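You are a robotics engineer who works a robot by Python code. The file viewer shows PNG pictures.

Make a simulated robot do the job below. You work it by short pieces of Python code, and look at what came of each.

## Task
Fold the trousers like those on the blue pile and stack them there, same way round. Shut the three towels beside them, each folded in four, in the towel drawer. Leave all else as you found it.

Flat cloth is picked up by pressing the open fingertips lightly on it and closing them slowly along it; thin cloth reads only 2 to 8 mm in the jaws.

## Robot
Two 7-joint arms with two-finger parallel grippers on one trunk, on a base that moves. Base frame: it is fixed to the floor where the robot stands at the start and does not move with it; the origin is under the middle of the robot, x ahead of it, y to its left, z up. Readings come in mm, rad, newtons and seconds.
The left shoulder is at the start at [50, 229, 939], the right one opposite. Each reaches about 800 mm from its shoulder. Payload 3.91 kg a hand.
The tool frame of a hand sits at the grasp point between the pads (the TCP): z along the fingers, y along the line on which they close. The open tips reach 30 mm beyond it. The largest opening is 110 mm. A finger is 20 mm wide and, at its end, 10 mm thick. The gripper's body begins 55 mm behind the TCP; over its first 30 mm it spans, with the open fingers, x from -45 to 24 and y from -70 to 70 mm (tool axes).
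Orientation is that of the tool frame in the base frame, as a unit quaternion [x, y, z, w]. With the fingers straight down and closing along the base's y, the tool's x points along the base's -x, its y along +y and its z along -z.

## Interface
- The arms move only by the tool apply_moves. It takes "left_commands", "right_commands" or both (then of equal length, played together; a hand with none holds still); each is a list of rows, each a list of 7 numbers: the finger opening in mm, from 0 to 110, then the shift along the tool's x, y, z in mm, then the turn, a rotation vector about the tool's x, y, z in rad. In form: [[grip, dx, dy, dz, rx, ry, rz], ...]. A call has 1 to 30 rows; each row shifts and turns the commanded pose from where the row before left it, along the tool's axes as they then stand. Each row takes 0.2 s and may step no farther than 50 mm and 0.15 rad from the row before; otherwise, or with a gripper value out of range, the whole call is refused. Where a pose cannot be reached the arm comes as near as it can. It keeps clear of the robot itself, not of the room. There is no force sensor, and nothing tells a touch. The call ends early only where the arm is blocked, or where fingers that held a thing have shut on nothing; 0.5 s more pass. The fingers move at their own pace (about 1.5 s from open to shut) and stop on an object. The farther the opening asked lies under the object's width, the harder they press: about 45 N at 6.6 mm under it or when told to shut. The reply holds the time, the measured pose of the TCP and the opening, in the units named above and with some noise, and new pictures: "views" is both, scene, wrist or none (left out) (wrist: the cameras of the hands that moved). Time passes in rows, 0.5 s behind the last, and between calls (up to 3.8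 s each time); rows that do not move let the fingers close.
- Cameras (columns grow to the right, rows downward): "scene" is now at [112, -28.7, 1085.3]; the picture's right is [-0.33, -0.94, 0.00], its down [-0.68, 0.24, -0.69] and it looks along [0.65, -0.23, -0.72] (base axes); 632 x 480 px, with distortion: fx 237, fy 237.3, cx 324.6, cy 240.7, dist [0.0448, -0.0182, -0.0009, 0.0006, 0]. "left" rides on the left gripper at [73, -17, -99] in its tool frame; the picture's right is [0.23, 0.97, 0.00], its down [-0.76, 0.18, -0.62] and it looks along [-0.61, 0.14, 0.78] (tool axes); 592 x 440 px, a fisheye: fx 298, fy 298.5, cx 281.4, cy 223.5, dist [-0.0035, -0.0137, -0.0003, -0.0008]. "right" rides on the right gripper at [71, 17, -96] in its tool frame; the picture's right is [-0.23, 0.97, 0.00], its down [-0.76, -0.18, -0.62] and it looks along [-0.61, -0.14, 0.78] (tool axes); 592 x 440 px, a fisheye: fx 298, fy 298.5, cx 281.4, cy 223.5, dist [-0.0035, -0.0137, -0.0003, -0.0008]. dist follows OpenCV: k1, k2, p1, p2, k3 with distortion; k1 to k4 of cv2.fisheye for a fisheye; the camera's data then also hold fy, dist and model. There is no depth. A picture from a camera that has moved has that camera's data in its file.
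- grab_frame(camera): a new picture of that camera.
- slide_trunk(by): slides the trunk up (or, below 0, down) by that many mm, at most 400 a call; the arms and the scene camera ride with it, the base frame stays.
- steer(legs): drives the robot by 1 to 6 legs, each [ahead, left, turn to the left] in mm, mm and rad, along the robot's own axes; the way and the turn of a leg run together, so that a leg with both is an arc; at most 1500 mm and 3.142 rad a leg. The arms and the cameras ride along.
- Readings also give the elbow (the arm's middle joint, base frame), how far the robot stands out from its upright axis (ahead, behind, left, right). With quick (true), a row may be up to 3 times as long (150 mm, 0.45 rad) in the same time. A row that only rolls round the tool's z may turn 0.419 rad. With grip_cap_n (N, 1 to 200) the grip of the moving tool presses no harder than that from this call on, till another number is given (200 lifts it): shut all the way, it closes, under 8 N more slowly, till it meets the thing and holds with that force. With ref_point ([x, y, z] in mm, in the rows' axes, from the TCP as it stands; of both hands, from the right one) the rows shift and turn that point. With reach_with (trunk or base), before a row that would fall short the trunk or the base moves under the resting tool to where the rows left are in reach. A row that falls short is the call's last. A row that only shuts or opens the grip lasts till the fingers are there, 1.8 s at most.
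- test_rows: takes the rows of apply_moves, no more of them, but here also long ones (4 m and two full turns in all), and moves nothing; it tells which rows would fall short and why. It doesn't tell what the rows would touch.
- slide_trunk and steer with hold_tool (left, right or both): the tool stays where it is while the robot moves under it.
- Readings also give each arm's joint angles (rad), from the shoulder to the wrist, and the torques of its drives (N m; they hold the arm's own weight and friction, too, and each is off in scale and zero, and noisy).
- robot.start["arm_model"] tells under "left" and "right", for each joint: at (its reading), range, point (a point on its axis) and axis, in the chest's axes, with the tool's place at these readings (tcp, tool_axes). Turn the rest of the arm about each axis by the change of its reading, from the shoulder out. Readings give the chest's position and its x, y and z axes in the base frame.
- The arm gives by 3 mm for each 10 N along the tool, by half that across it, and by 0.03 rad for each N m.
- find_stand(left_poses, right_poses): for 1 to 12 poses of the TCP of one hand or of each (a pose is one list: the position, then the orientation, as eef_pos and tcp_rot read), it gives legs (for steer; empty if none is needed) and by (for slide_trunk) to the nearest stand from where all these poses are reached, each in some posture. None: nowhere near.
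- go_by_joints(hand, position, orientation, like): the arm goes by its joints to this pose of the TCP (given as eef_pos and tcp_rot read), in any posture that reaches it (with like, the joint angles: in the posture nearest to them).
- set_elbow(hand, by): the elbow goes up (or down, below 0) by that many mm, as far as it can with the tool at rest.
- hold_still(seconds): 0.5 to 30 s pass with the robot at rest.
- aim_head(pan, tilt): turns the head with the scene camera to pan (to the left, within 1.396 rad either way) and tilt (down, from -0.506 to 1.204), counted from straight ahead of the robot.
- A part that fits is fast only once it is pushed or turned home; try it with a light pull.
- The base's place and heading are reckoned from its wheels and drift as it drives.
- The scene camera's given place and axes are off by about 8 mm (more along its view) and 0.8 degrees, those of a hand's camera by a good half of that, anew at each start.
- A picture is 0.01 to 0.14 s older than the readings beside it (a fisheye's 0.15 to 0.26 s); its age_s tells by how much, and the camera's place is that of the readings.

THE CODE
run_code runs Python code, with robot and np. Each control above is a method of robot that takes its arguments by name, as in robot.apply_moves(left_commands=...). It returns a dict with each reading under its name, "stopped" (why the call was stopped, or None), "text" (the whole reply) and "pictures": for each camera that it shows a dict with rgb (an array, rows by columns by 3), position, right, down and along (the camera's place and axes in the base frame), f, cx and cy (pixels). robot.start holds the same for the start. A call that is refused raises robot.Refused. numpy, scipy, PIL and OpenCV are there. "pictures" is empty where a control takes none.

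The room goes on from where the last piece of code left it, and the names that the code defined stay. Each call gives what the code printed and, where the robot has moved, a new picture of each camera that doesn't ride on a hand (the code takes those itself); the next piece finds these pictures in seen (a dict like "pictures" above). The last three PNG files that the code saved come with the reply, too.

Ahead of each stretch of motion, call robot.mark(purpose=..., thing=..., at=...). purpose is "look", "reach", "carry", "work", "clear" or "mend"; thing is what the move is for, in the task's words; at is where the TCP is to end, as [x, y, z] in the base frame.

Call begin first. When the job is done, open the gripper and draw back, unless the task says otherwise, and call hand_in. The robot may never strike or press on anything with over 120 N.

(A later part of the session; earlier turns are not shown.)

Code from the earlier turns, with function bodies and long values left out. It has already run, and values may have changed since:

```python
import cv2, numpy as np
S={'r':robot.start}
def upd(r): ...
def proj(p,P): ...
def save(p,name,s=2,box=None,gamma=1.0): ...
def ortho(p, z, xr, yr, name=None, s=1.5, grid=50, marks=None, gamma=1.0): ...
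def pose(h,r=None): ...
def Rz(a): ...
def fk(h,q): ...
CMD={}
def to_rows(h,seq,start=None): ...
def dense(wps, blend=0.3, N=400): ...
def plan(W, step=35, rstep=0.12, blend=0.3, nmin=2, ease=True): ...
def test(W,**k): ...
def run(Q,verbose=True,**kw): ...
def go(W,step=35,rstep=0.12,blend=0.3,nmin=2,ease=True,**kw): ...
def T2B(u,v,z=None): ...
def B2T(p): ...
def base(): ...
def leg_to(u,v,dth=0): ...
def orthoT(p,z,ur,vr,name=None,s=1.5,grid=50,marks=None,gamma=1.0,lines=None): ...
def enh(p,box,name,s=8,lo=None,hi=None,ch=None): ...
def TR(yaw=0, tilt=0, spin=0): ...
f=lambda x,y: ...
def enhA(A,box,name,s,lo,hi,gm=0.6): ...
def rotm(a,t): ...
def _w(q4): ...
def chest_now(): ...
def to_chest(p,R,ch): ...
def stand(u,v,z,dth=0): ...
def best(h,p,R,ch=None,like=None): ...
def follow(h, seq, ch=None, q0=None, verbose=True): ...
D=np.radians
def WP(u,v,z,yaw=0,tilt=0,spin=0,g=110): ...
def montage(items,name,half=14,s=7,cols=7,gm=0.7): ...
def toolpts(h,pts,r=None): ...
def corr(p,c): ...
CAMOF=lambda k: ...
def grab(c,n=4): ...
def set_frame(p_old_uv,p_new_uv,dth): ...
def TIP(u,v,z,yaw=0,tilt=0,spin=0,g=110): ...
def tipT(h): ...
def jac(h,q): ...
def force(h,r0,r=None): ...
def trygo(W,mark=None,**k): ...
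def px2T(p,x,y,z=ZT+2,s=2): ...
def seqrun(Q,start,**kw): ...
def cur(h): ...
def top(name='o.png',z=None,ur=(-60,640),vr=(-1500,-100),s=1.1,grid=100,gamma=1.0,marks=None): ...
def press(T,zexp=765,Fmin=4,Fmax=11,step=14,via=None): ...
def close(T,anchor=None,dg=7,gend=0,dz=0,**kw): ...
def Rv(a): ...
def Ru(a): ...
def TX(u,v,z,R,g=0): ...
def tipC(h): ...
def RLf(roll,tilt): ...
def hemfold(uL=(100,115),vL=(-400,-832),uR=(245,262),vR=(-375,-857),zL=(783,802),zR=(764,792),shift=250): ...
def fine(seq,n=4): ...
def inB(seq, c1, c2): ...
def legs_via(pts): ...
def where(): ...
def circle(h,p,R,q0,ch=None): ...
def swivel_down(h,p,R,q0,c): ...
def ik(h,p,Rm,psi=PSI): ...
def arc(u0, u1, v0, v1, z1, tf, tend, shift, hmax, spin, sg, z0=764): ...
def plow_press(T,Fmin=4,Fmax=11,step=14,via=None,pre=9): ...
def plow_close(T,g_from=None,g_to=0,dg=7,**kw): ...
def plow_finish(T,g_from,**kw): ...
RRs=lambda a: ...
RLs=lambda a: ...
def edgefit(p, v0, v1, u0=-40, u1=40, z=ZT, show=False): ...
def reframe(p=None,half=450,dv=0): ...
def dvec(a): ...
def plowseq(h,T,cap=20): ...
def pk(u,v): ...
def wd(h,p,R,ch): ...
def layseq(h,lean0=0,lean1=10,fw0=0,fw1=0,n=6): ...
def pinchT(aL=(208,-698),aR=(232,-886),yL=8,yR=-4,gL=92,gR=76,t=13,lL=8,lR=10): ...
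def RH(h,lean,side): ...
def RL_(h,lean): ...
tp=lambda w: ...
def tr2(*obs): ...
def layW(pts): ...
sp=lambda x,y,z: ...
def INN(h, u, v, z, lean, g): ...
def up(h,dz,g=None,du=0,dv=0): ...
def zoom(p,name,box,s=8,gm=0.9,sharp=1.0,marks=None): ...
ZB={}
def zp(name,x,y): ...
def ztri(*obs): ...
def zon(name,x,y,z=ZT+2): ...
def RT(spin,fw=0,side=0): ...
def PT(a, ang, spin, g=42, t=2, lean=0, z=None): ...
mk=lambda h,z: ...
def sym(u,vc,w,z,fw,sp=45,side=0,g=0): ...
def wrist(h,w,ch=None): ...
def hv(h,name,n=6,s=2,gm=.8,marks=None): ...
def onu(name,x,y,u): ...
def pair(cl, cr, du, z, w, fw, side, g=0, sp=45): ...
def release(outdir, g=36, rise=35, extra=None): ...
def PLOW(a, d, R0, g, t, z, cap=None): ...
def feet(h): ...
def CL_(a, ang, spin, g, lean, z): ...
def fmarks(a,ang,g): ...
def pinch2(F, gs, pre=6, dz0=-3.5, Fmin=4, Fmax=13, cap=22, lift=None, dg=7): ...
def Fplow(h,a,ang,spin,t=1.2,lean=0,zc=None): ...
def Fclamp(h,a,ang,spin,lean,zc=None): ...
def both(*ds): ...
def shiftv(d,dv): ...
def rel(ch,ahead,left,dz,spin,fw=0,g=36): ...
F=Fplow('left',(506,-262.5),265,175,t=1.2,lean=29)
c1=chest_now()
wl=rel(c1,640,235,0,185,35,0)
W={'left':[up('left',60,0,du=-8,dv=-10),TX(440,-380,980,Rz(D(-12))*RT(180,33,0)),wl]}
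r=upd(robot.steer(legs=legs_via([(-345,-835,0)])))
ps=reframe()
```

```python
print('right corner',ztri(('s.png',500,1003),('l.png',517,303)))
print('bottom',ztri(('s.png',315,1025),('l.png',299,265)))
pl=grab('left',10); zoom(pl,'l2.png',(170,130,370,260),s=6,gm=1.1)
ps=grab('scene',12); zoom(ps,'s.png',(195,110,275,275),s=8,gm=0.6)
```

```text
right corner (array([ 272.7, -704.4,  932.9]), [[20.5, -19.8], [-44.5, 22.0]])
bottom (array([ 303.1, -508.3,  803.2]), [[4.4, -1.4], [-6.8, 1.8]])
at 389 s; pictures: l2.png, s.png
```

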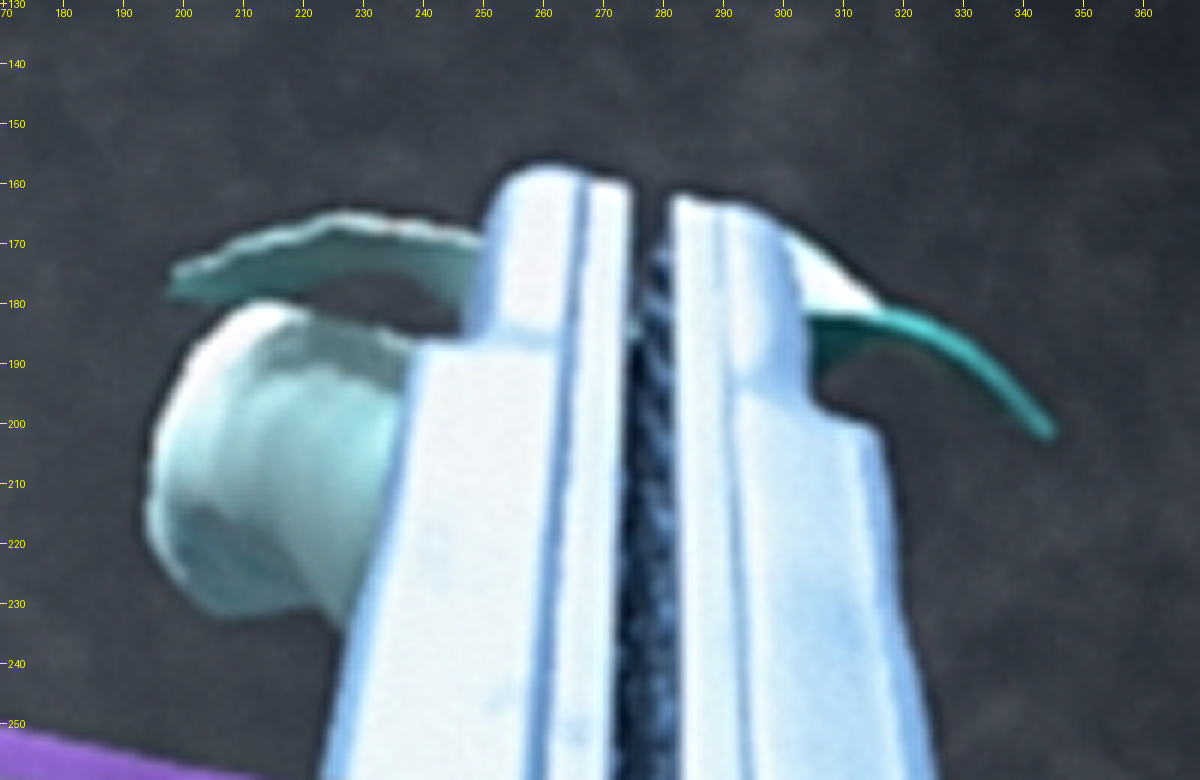

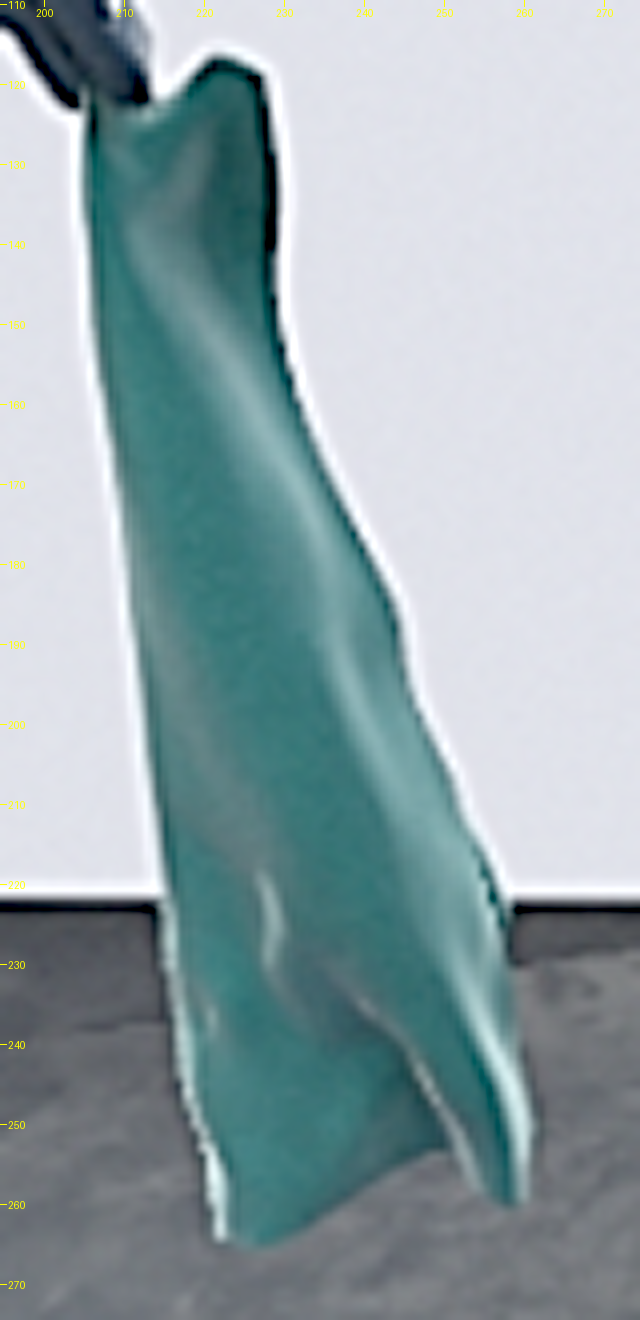

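```python
for z in (900,930,960,990,1020):
    X=zon('l2.png',1055,437,z); print(X,proj(ps,T2B(*X))[0].round(1))
for z in (800,850,900,950):
    X=zon('l2.png',170,287,z); print(X,proj(ps,T2B(*X))[0].round(1))
print(B2T(pl['position']),B2T(ps['position']))
```

```text
[ 329.5 -784.4  900. ] [309.6 235.8]
[ 326.3 -771.9  930. ] [304.9 229.1]
[ 323.1 -759.4  960. ] [300.  221.9]
[ 320.  -746.9  990. ] [294.7 214.2]
[ 316.8 -734.3 1020. ] [288.9 205.9]
[ 307.3 -518.7  800. ] [230.7 262.8]
[ 304.8 -524.   850. ] [227.8 252.8]
[ 302.3 -529.2  900. ] [224.7 241.7]
[ 299.8 -534.5  950. ] [221.2 229.5]
[ 277.64906807 -580.67891055 1388.12179187] [-225.63341089 -835.96855981 1388.63008115]
at 389 s; pictures: none, as the robot has not moved
```

```python
def HZ(u,v,z,yaw,tilt,roll=0,g=40):
    # fingers pointing toward yaw, tilt from straight down, camera on top; roll about the fingers
    return TX(u,v,z,TR(D(yaw),D(tilt),D(180+roll)),g)
wl=TX(190,-700,1245,RT(185,28,0)); wr=HZ(85,-860,1000,55,72,g=40)
print(best('left',*wl[:2])[:80]); print(best('right',*wr[:2]))
r=trygo({'left':[wl],'right':[wr]},mark=('reach','teal towel','right'),step=30)
if r is not None:
    pr=hv('right','r.png',s=2,gm=.8)
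    ps=grab('scene',12); zoom(ps,'s.png',(200,120,360,320),s=6,gm=0.6)
```

```text
d 443 | m 0.64 q [ 2.27  0.56 -1.88  1.65 -1.41  1.36  1.13] el [263. 378. 170.]
d 317 | m 0.63 q [ 0.04  0.44 -0.4   2.18 -2.23  0.81 -0.42] el [  80. -355. -282.] | m -1.00 q [ 2.05 -0.05 -3.06  2.18 -0.83 -1.31 -0.14] el [ 334. -212.  124.]
16 rows: every row is in reach
left pos [ 672.3 -731.8 1270.9] err [ 0.1  0.  -0.6] rot err 0.005 gap 2.3 q [2.096, 0.595, -1.644, 1.656, -1.545, 1.513, 1.143]
right pos [ 532.5 -892.7 1009.6] err [-0.5 -0.3  0.3] rot err 0.008 gap 38.6 q [0.696, 0.937, -1.243, 2.18, -2.861, 0.332, 0.696]
at 394 s; pictures: scene, r.png, s.png
```

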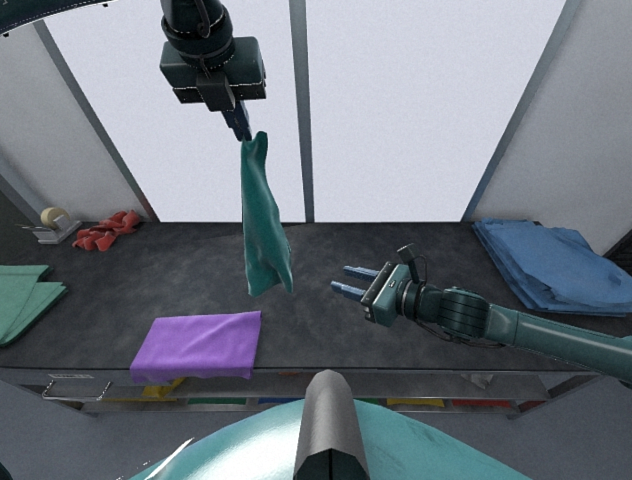

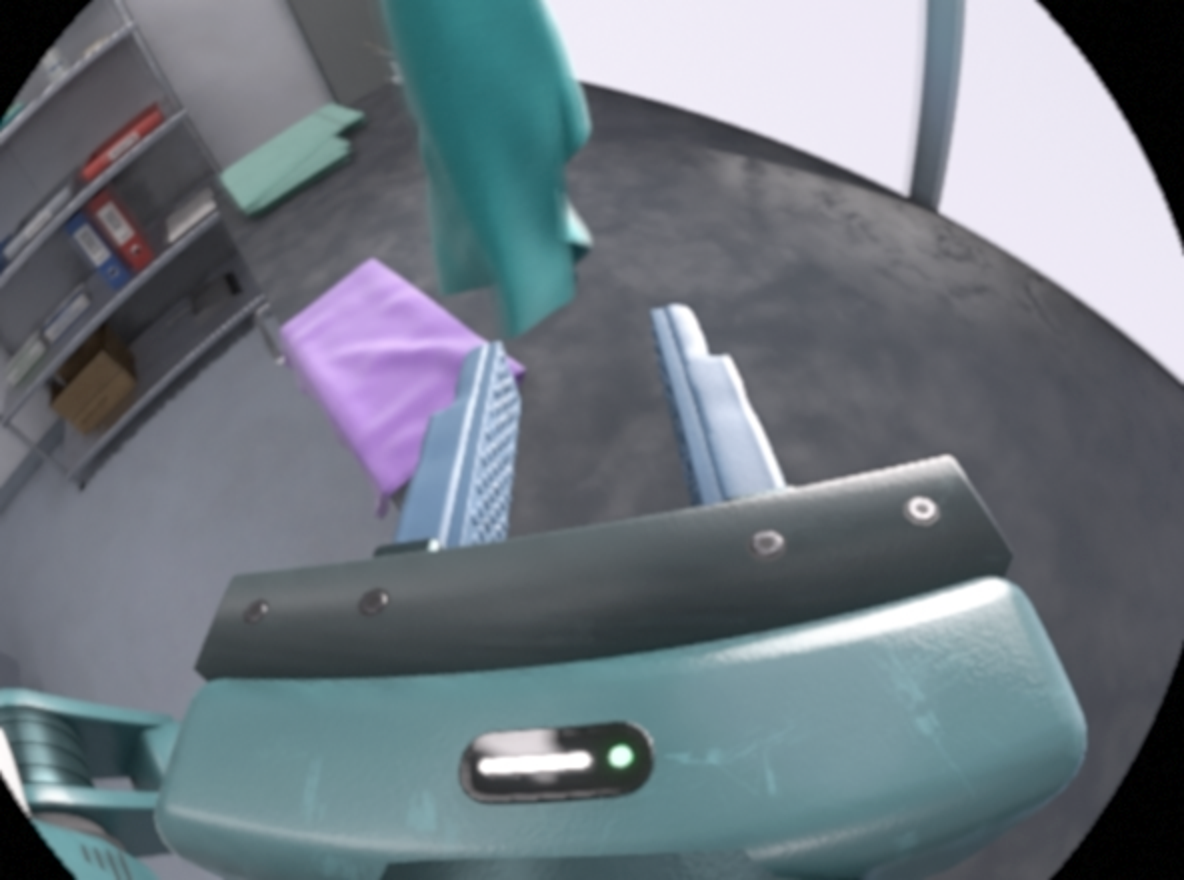

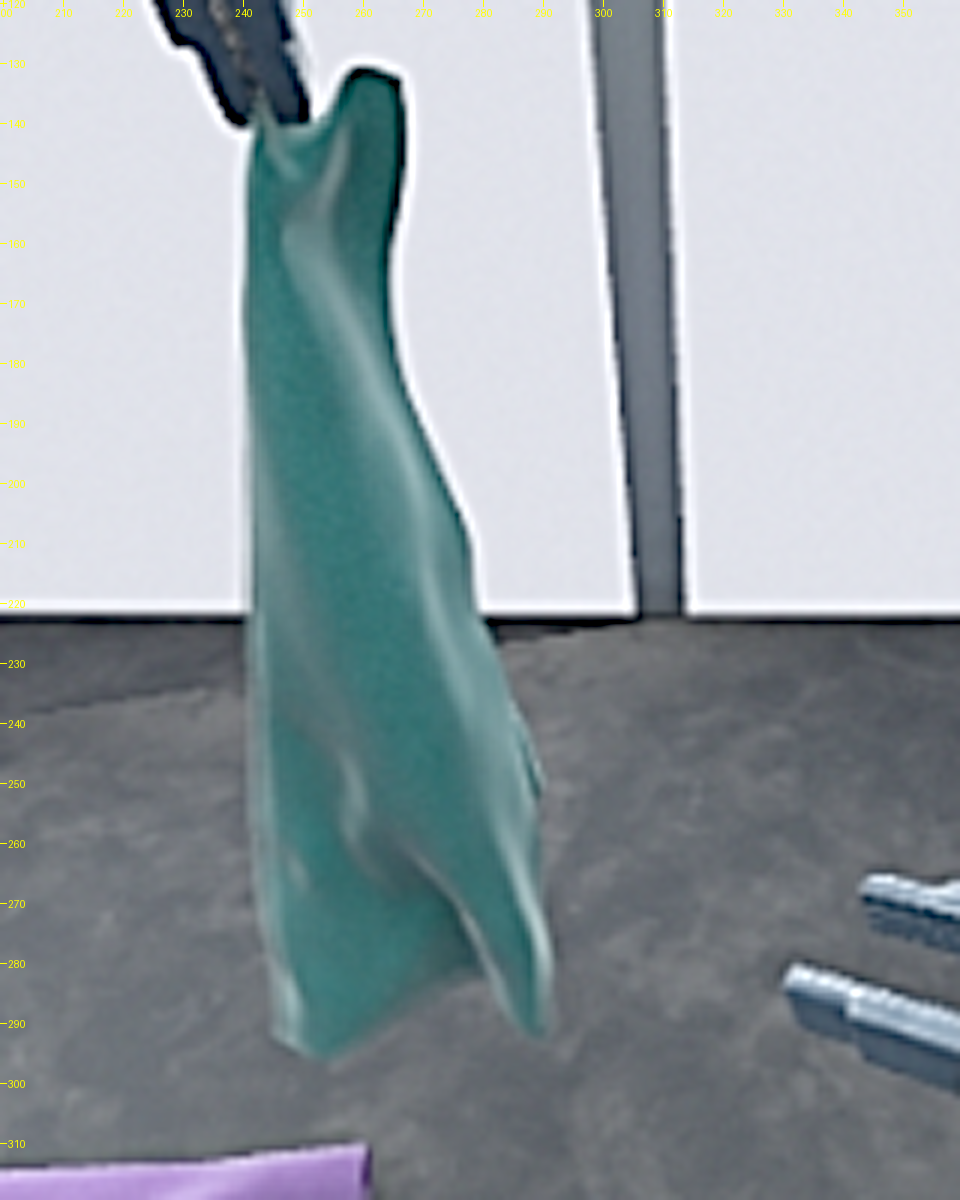

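```python
pr=grab('right',14); zoom(pr,'r.png',(170,0,330,180),s=7,gm=0.7,sharp=1.5)
pl=grab('left',10); zoom(pl,'l.png',(170,110,370,270),s=6,gm=0.9)
def epi(name,x,y,zs,p2):
    for z in zs:
        X=zon(name,x,y,z); print('  ',X,[proj(p,T2B(*X))[0].round(1) for p in p2])
for nm,xy in [('r1',(295,65)),('r2',(296,122)),('r3',(257.5,167.5)),('r4',(287,148)),('r5',(222,146))]:
    print(nm); epi('r.png',(xy[0]+.5-170)*7,(xy[1]+.5)*7,(980,940,900,860,820),[ps,pl])
```

```text
r1
   [ 197.2 -728.5  980. ] [array([282.8, 246.8]), array([269.6, 172. ])]
   [ 245.9 -660.3  940. ] [array([262.1, 244.9]), array([232.3, 128.2])]
   [ 294.6 -592.1  900. ] [array([244.9, 243.4]), array([201.7,  93.1])]
   [ 343.2 -523.9  860. ] [array([230.5, 242.1]), array([177.4,  65.6])]
   [ 391.9 -455.8  820. ] [array([218.3, 241.1]), array([158.3,  44.3])]
r2
   [ 133.1 -803.   980. ] [array([311.6, 266.3]), array([306.3, 229.2])]
   [ 162.6 -757.1  940. ] [array([294.4, 268.1]), array([278. , 198.1])]
   [ 192.1 -711.2  900. ] [array([279.7, 269.5]), array([253. , 170.9])]
   [ 221.6 -665.4  860. ] [array([267.2, 270.8]), array([231.5, 147.5])]
   [ 251.1 -619.5  820. ] [array([256.2, 271.9]), array([213. , 127.6])]
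r3
   [  85.3 -818.3  980. ] [array([317.8, 283.3]), array([306.3, 261.9])]
   [ 100.5 -777.   940. ] [array([300.4, 288.7]), array([279. , 239.3])]
   [ 115.7 -735.7  900. ] [array([285.2, 293.4]), array([254.7, 218.9])]
   [ 130.9 -694.3  860. ] [array([271.8, 297.6]), array([233.3, 200.9])]
   [ 146.1 -653.   820. ] [array([260. , 301.3]), array([214.7, 185.2])]
r4
   [ 109.9 -820.   980. ] [array([318.9, 274.3]), array([312.3, 246.8])]
   [ 132.5 -779.2  940. ] [array([302.4, 277.6]), array([286. , 220.4])]
   [ 155.  -738.4  900. ] [array([288.2, 280.6]), array([262.6, 196.8])]
   [ 177.6 -697.7  860. ] [array([276. , 283.1]), array([242.1, 176.2])]
   [ 200.2 -656.9  820. ] [array([265.2, 285.3]), array([224.3, 158.3])]
r5
   [  81.3 -775.7  980. ] [array([297.6, 284.9]), array([278.5, 258.1])]
   [  95.3 -721.7  940. ] [array([275.8, 290.6]), array([244.3, 233.8])]
   [ 109.3 -667.6  900. ] [array([256.8, 295.7]), array([214.4, 212.2])]
   [ 123.4 -613.6  860. ] [array([240. , 300.2]), array([189. , 193.5])]
   [ 137.4 -559.5  820. ] [array([225. , 304.2]), array([167.5, 177.5])]
at 397 s; pictures: r.png, l.png
```

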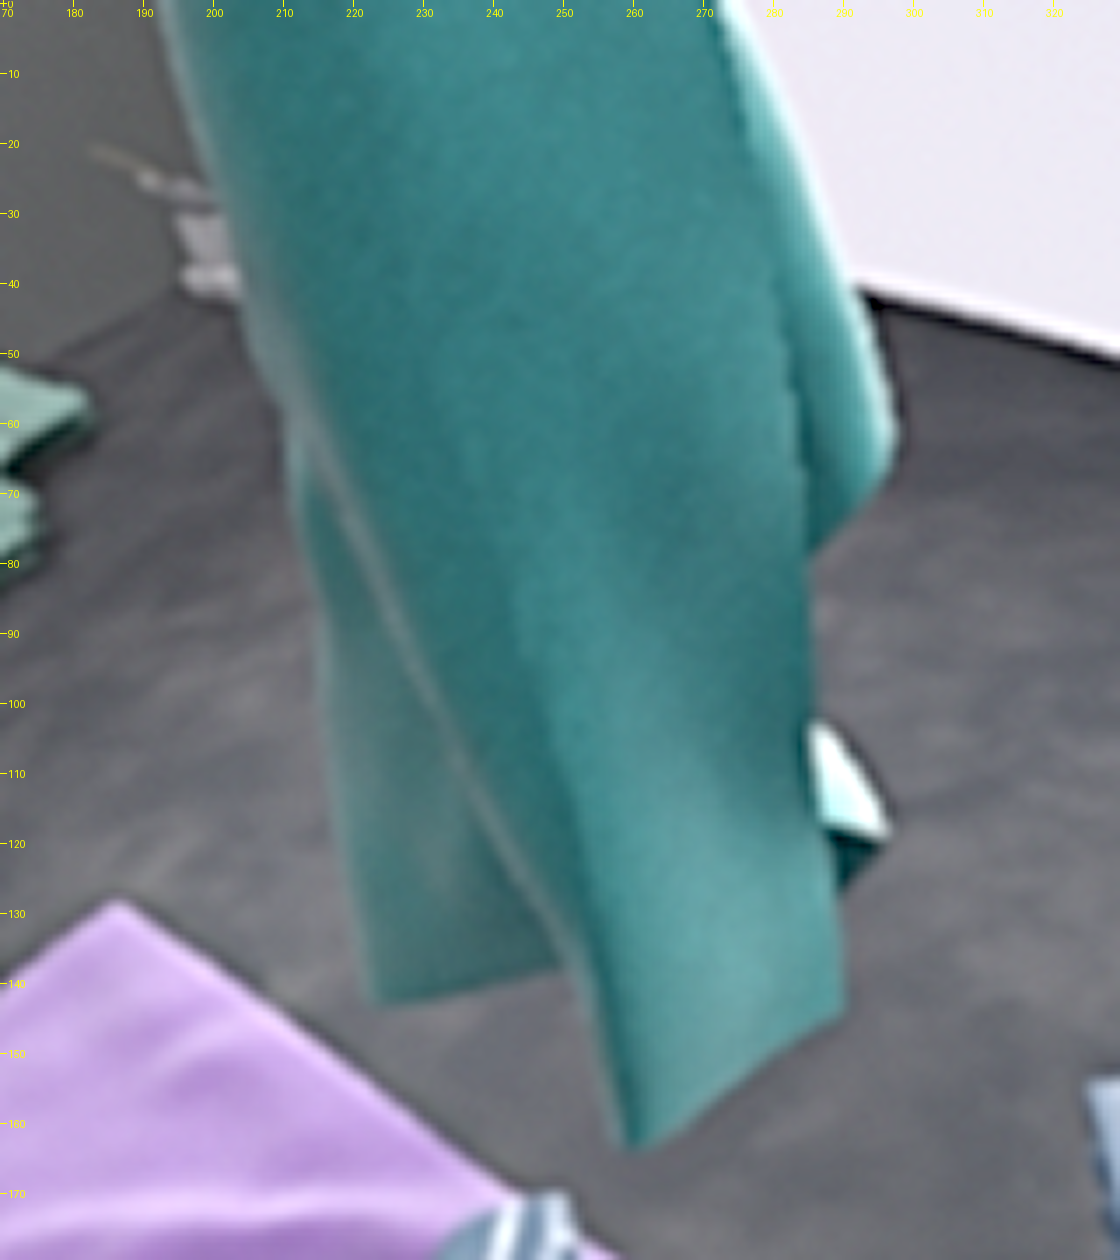

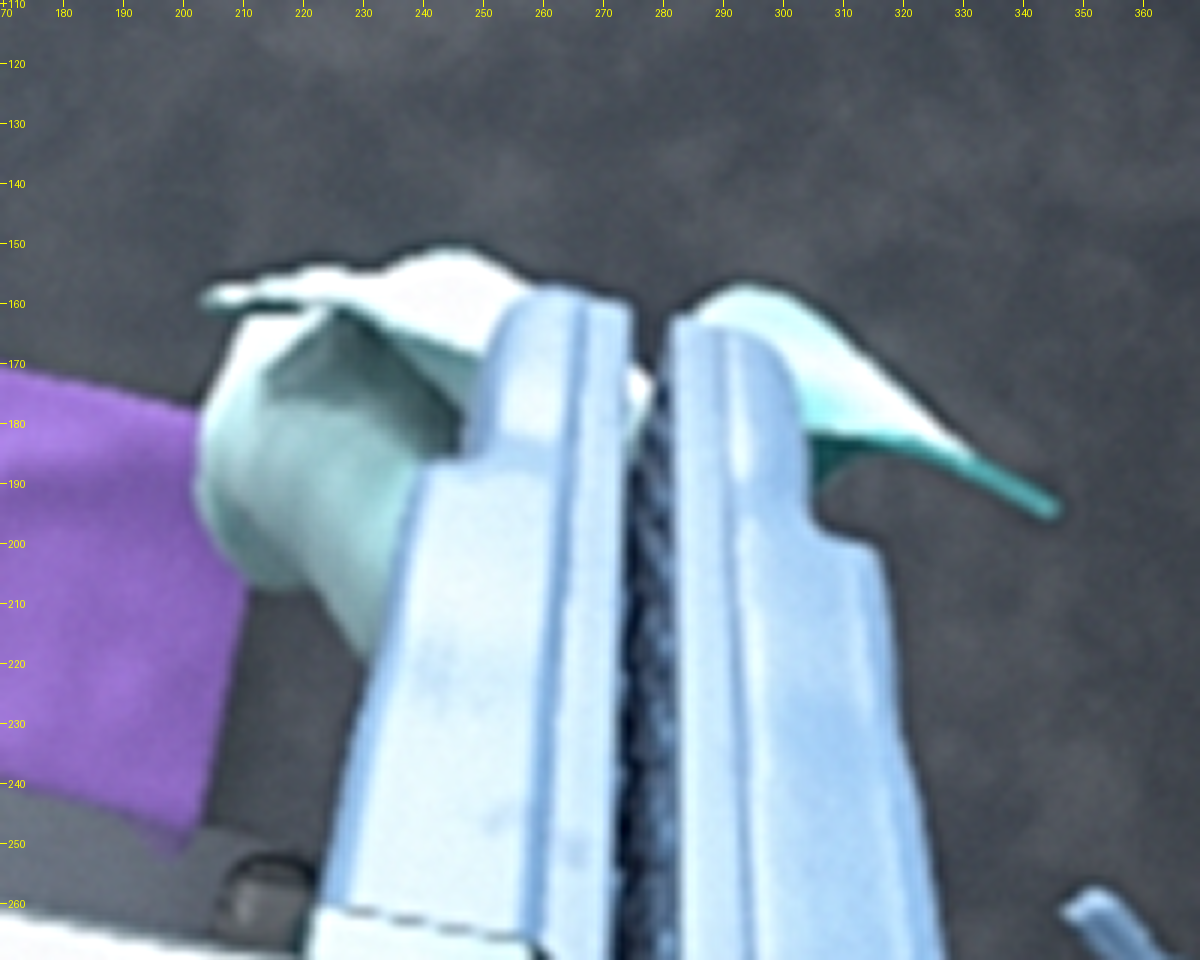

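```python
def zc(p,name,box,s=8,lo=2,hi=98,sharp=1.0,ch=None,mask=None):
    a=p['rgb'].astype(np.float32)[box[1]:box[3],box[0]:box[2]]
    g=a.mean(2) if ch is None else a[...,ch]
    sel=g[mask(a)] if mask else g
    l,h_=np.percentile(sel,[lo,hi]); q=dict(p); q['rgb']=np.clip((p['rgb'].astype(np.float32)-l*0.8)/(h_-l*0.8)*230,0,255)
    zoom(q,name,box,s=s,gm=0.9,sharp=sharp); ZB[name]=(p,box,s)
teal=lambda a:(a[...,1]>a[...,0]+12)
ps=grab('scene',24); zc(ps,'s.png',(232,190,302,305),s=11,mask=teal,sharp=1.2)
pr=grab('right',20); zc(pr,'r.png',(180,0,310,175),s=7,mask=teal,sharp=1.2)
```

```text
at 397 s; pictures: s.png, r.png
```

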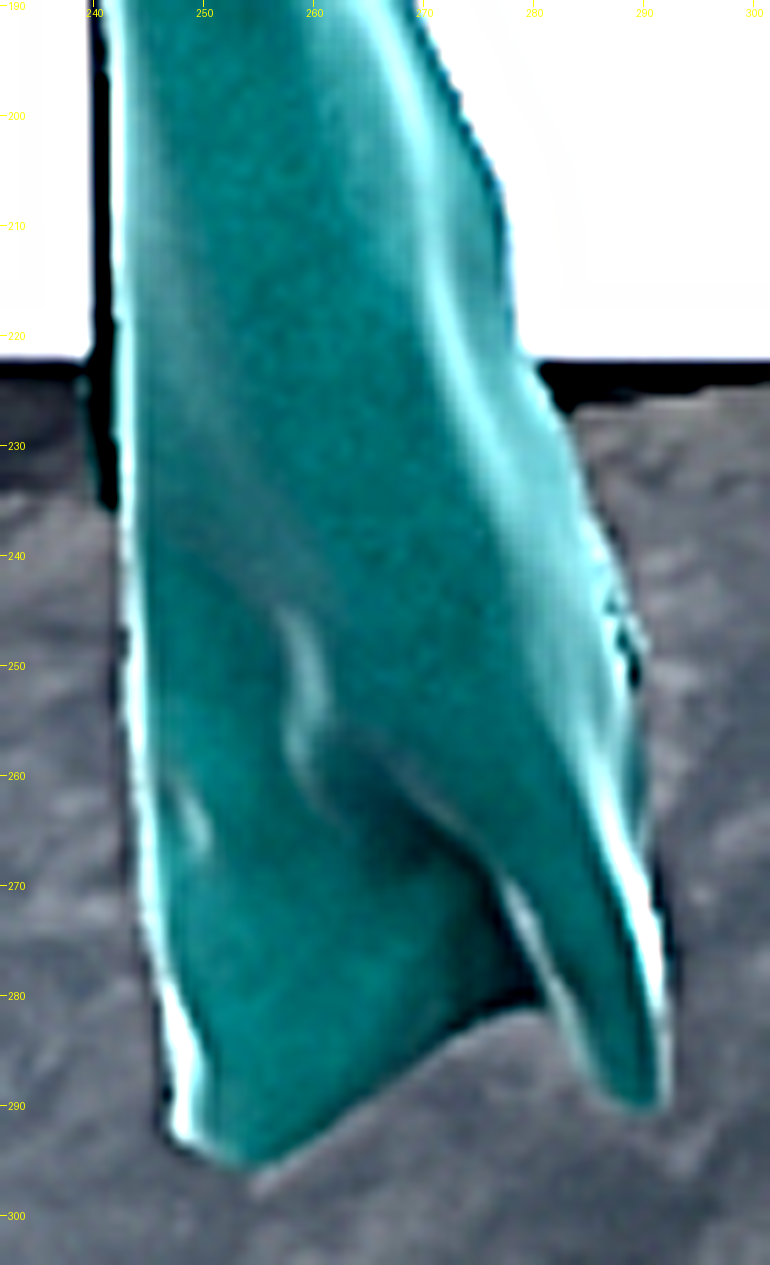

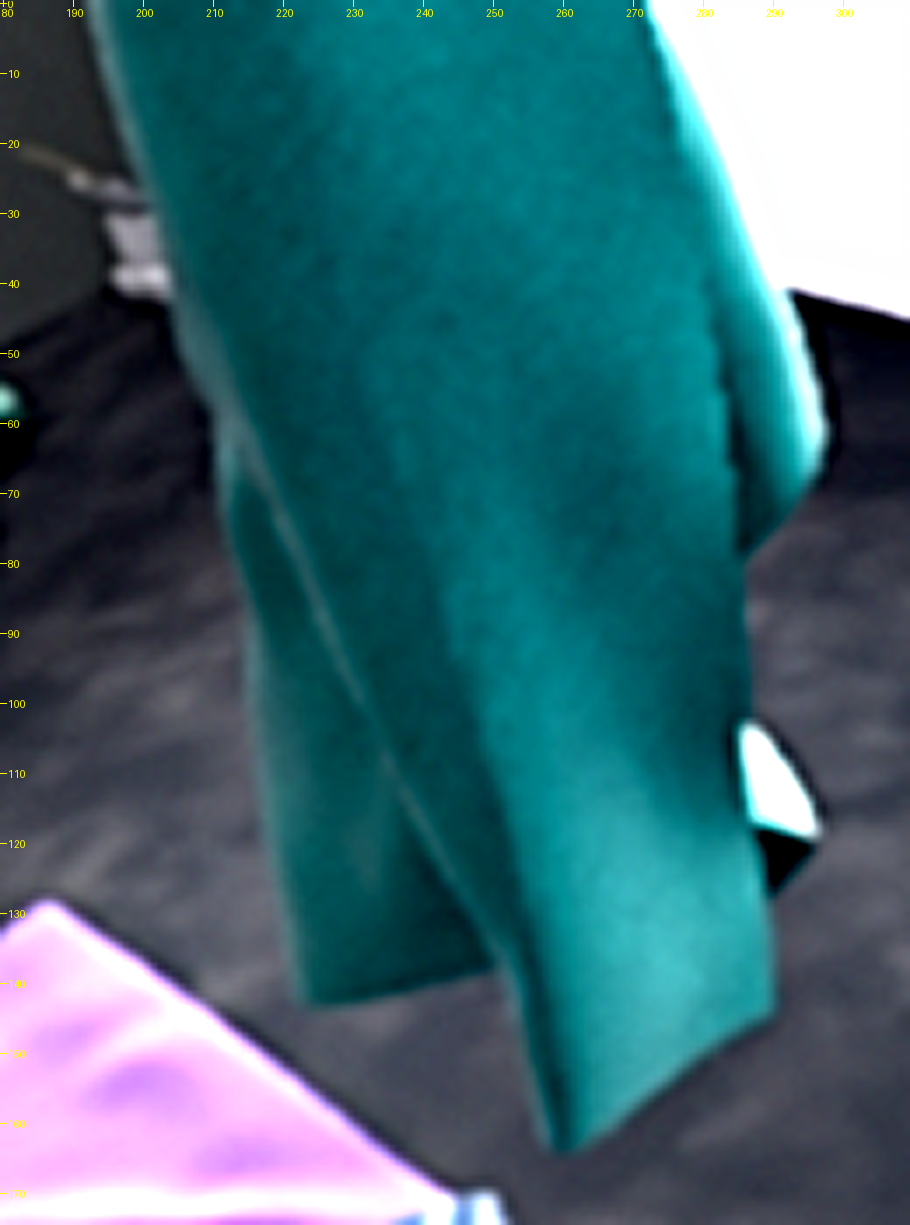

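```python
p,R=cur('left'); wl=TX(110,-760,1252,Rz(D(-70))*R); wr=HZ(58,-835,925,97,88,g=40)
print(best('left',*wl[:2])[:80]); print(best('right',*wr[:2]))
r=trygo({'left':[wl],'right':[wr]},mark=('reach','teal towel','right'),step=30,rstep=0.1)
if r is not None:
    pr=hv('right','r.png',s=2,gm=.8,n=10)
    ps=grab('scene',16); zc(ps,'s.png',(220,140,380,350),s=6,mask=teal)
    pl=grab('left',10); zoom(pl,'l.png',(170,110,370,270),s=6,gm=0.9)
```

```text
d 429 | m 0.74 q [ 2.23  0.69 -1.78  1.72 -0.94  1.24 -0.14] el [252. 411. 150.]
d 492 | m 1.03 q [ 0.68  0.64 -1.24  1.4  -0.45  0.96 -1.97] el [ 218. -399. -198.] | m -1.00 q [ 1.58 -0.01 -3.13  1.4  -1.68 -1.54  0.18] el [ 360. -225.  -19.]
14 rows: every row is in reach
left pos [ 594.  -765.1 1279. ] err [-0.  -0.3  0.5] rot err 0.003 gap 2.3 q [1.937, 0.696, -1.395, 1.719, -1.159, 1.438, -0.019]
right pos [ 528.7 -873.2  925.9] err [-0.8 -0.4 -0.1] rot err 0.003 gap 38.6 q [1.25, 0.578, -2.161, 1.401, -2.677, -0.967, 0.59]
at 402 s; pictures: scene, r.png, s.png, l.png
```

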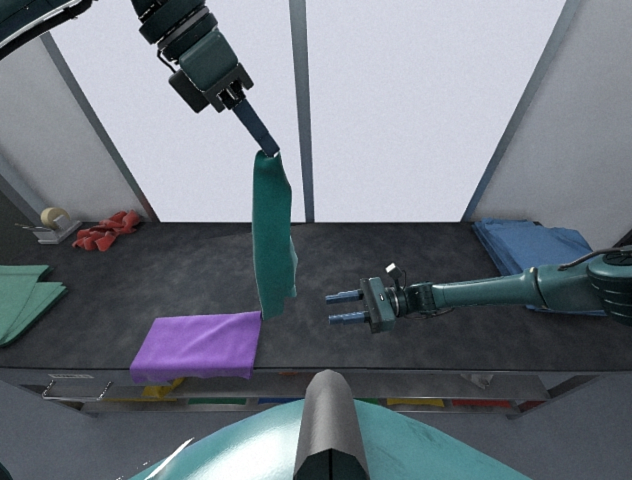

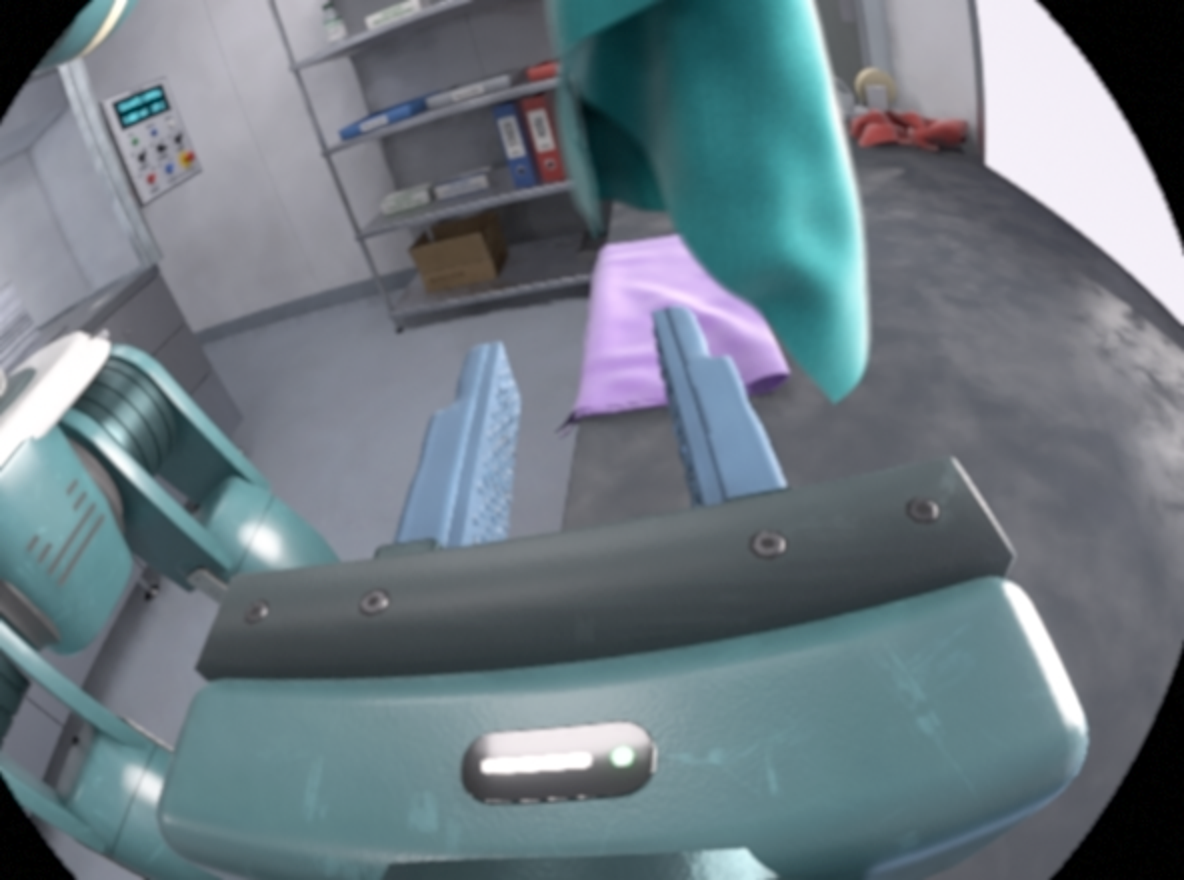

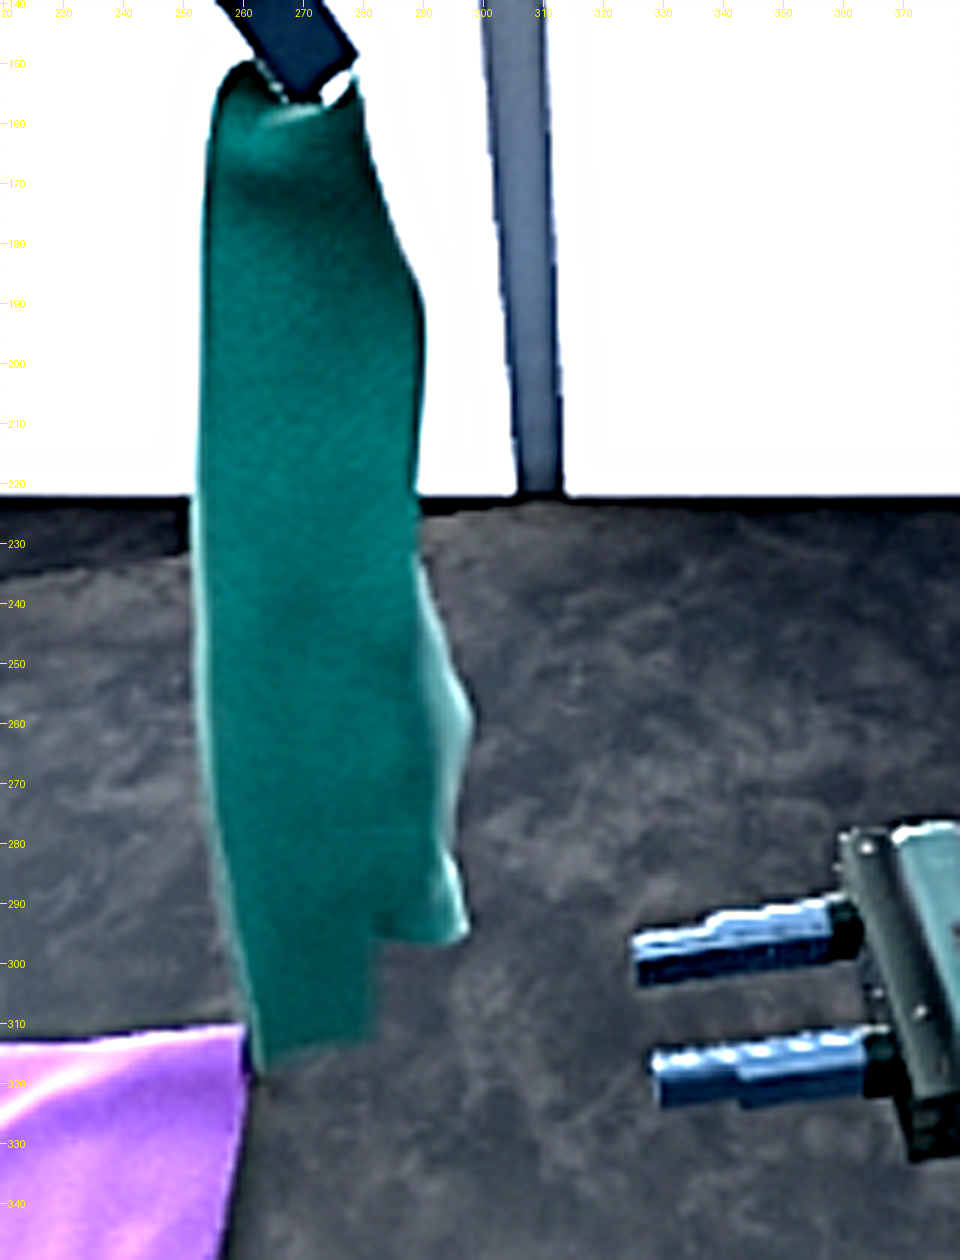

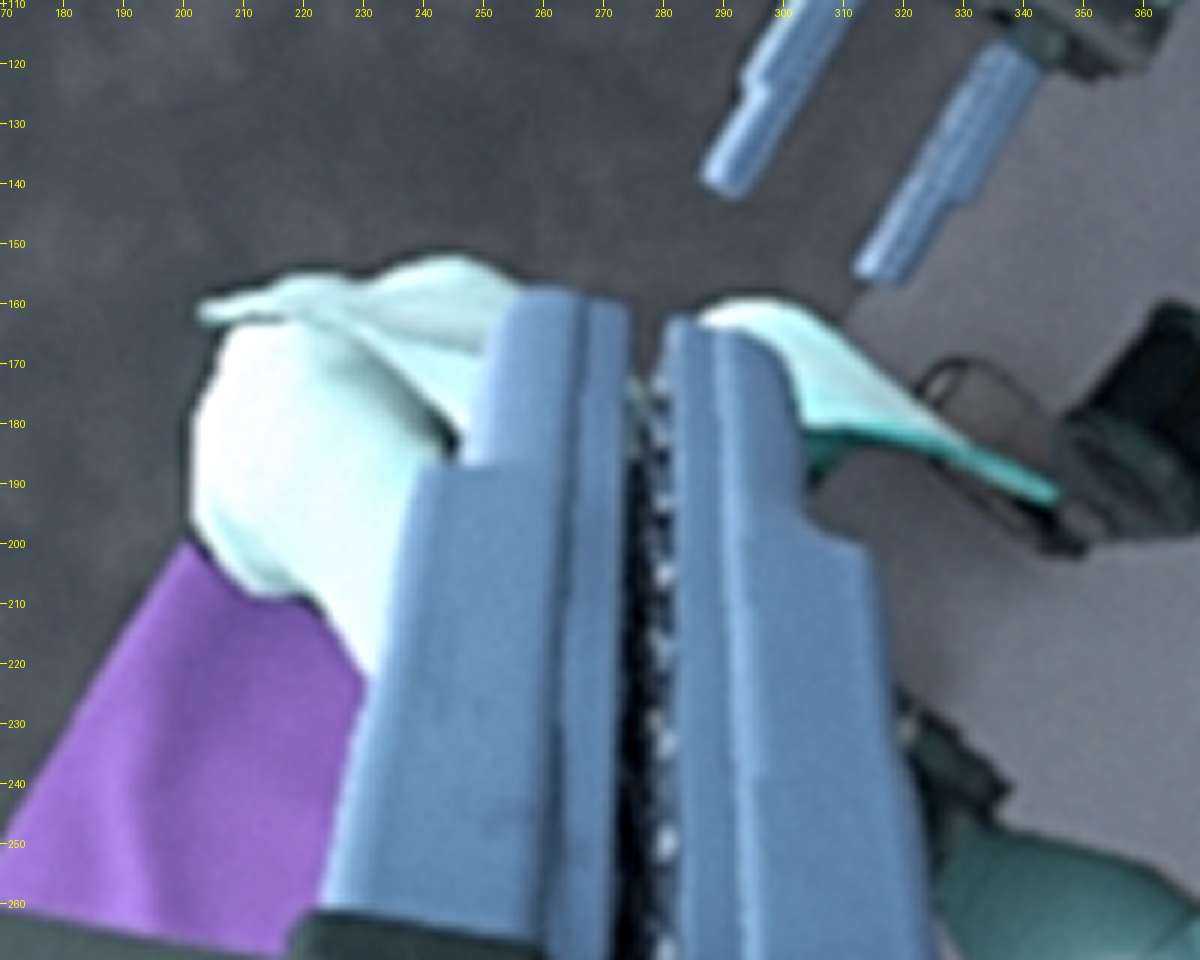

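```python
pr=grab('right',20); zc(pr,'r.png',(255,0,445,210),s=6,mask=teal,sharp=1.5,hi=90)
print('tip',ztri(('r.png',(298.5+.5-255)*6,(118+.5)*6),('s.png',(281+.5-220)*6,(312.5+.5-140)*6)))
print('tip alt',ztri(('r.png',(298.5+.5-255)*6,(118+.5)*6),('s.png',(263+.5-220)*6,(317.5+.5-140)*6)))
print('upper'); epi('r.png',(282+.5-255)*6,(27+.5)*6,(995,985,975,965,955),[ps,pl])
print('low'); epi('r.png',(418.5+.5-255)*6,(200+.5)*6,(860,830,800,780),[ps,pl])
```

```text
tip (array([  53. , -736.7,  920.4]), [[-0.7, 0.8], [-0.1, -0.4]])
tip alt (array([  48.1, -696.1,  906.2]), [[0.2, -0.2], [0.0, 0.1]])
upper
   [  52.8 -689.7  995. ] [array([252.3, 292.1]), array([253. , 236.3])]
   [  22.1 -436.1  985. ] [array([114.5, 309.4]), array([183.3, 362.8])]
   [  -8.6 -182.6  975. ] [array([-24.4, 325.2]), array([146.6, 432.6])]
   [-39.2  71.  965. ] [array([-1000., -1000.]), array([127.3, 470.4])]
   [-69.9 324.6 955. ] [array([-1000., -1000.]), array([116.3, 492.6])]
low
   [ 139.9 -784.5  860. ] [array([306.6, 294.7]), array([240.4, 148.5])]
   [ 150.9 -747.   830. ] [array([293.9, 297.7]), array([223.7, 162. ])]
   [ 162.  -709.5  800. ] [array([282.2, 300.4]), array([208.8, 174.3])]
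   [ 169.3 -684.5  780. ] [array([274.9, 302.1]), array([199.9, 181.8])]
at 402 s; pictures: r.png
```

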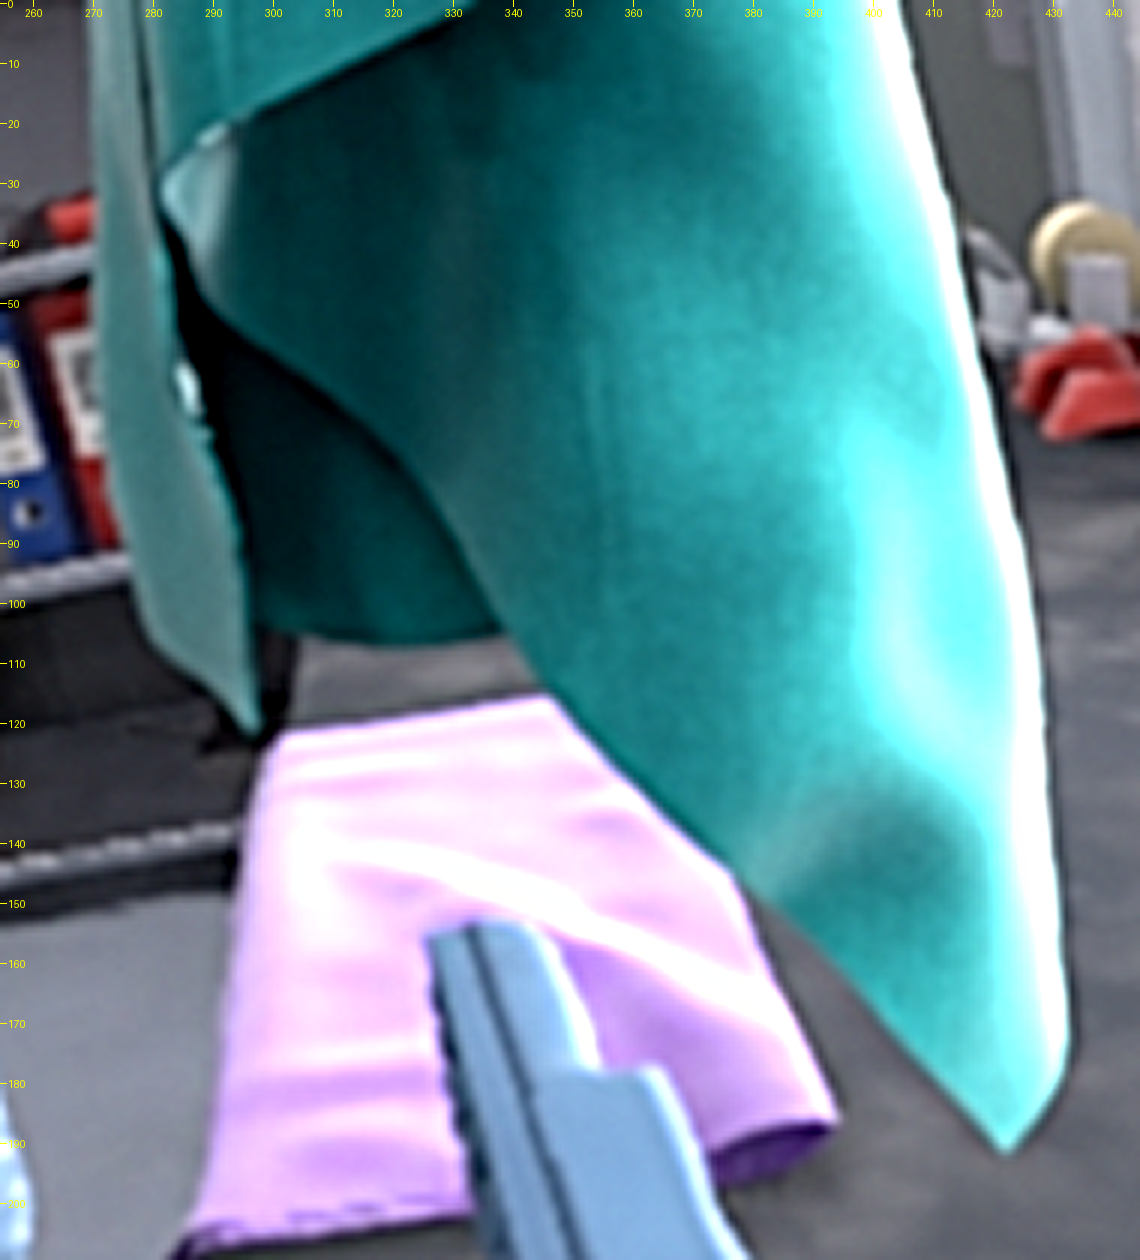

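```python
pr=grab('right',10); zc(pr,'r.png',(255,30,345,150),s=9,mask=teal,sharp=1.5,hi=95)
ps=grab('scene',16); zc(ps,'s.png',(250,270,350,335),s=12,mask=teal)
```

```text
at 402 s; pictures: r.png, s.png
```

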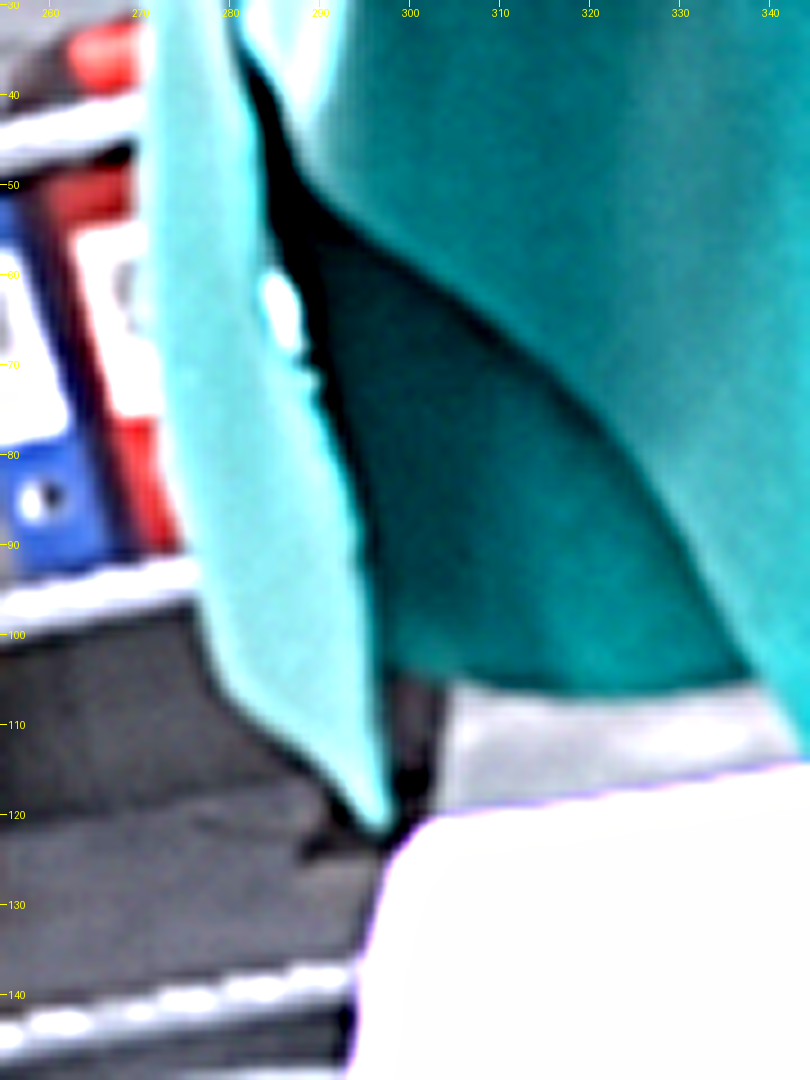

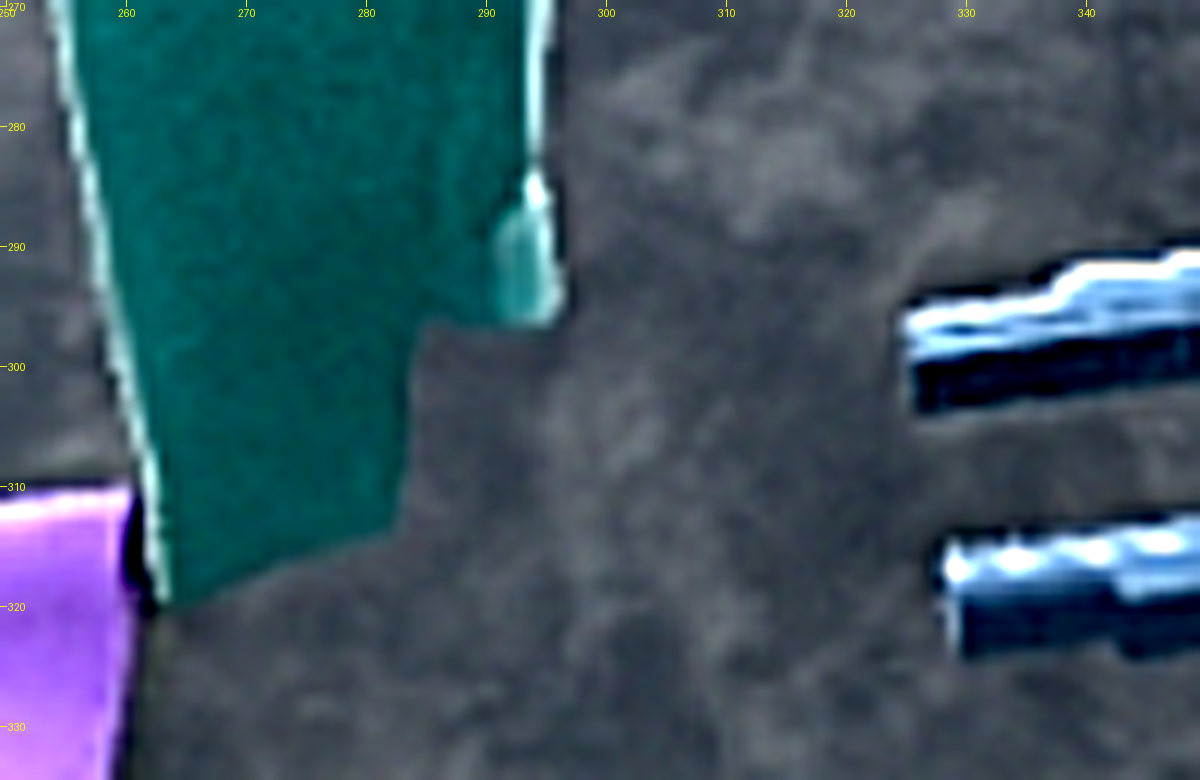

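```python
C,res=ztri(('r.png',385,835),('s.png',396,533)); print(C,res)
C2,res=ztri(('r.png',222,700),('s.png',170,607)); print(C2,res)
print(ztri(('r.png',360,545),('s.png',413,380)))
# check of the head camera on the right fingertips
p,R=pose('right'); g=S['r']['right_finger_gap']
for sy in (1,-1):
    X=p+R.apply([10,sy*(g/2+5),30]); print(B2T(X).round(1),proj(ps,X)[0].round(1))
```

```text
[  51.4 -739.8  917.9] [[-1.0, 1.0], [-0.1, -0.5]]
[  33.5 -703.1  922.5] [[-0.2, 0.3], [-0.0, -0.1]]
(array([  59. , -746.5,  949.2]), [[2.1, -2.3], [0.2, 1.1]])
[  81.3 -832.2  934.7] [324.4 297.3]
[  33.1 -838.2  934.8] [327.2 317.1]
at 402 s; pictures: none, as the robot has not moved
```

```python
W={'right':[HZ(49,-775,927,97,90,g=27),HZ(45,-722,927,97,90,g=27)]}
r=trygo(W,mark=('reach','teal towel','right'),step=20)
if r is not None:
    print(tipC('right'))
    pr=hv('right','r.png',s=2,gm=.7,n=10)
    ps=grab('scene',16); zc(ps,'s.png',(240,270,350,340),s=12,mask=teal)
```

```text
7 rows: every row is in reach
right pos [ 537.1 -759.1  927.3] err [-0.4  0.2  0.3] rot err 0.008 gap 26.9 q [1.192, 0.326, -2.107, 1.344, -2.524, -0.822, 0.497]
[  44.3 -721.9  927.5]
at 404 s; pictures: scene, r.png, s.png
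```

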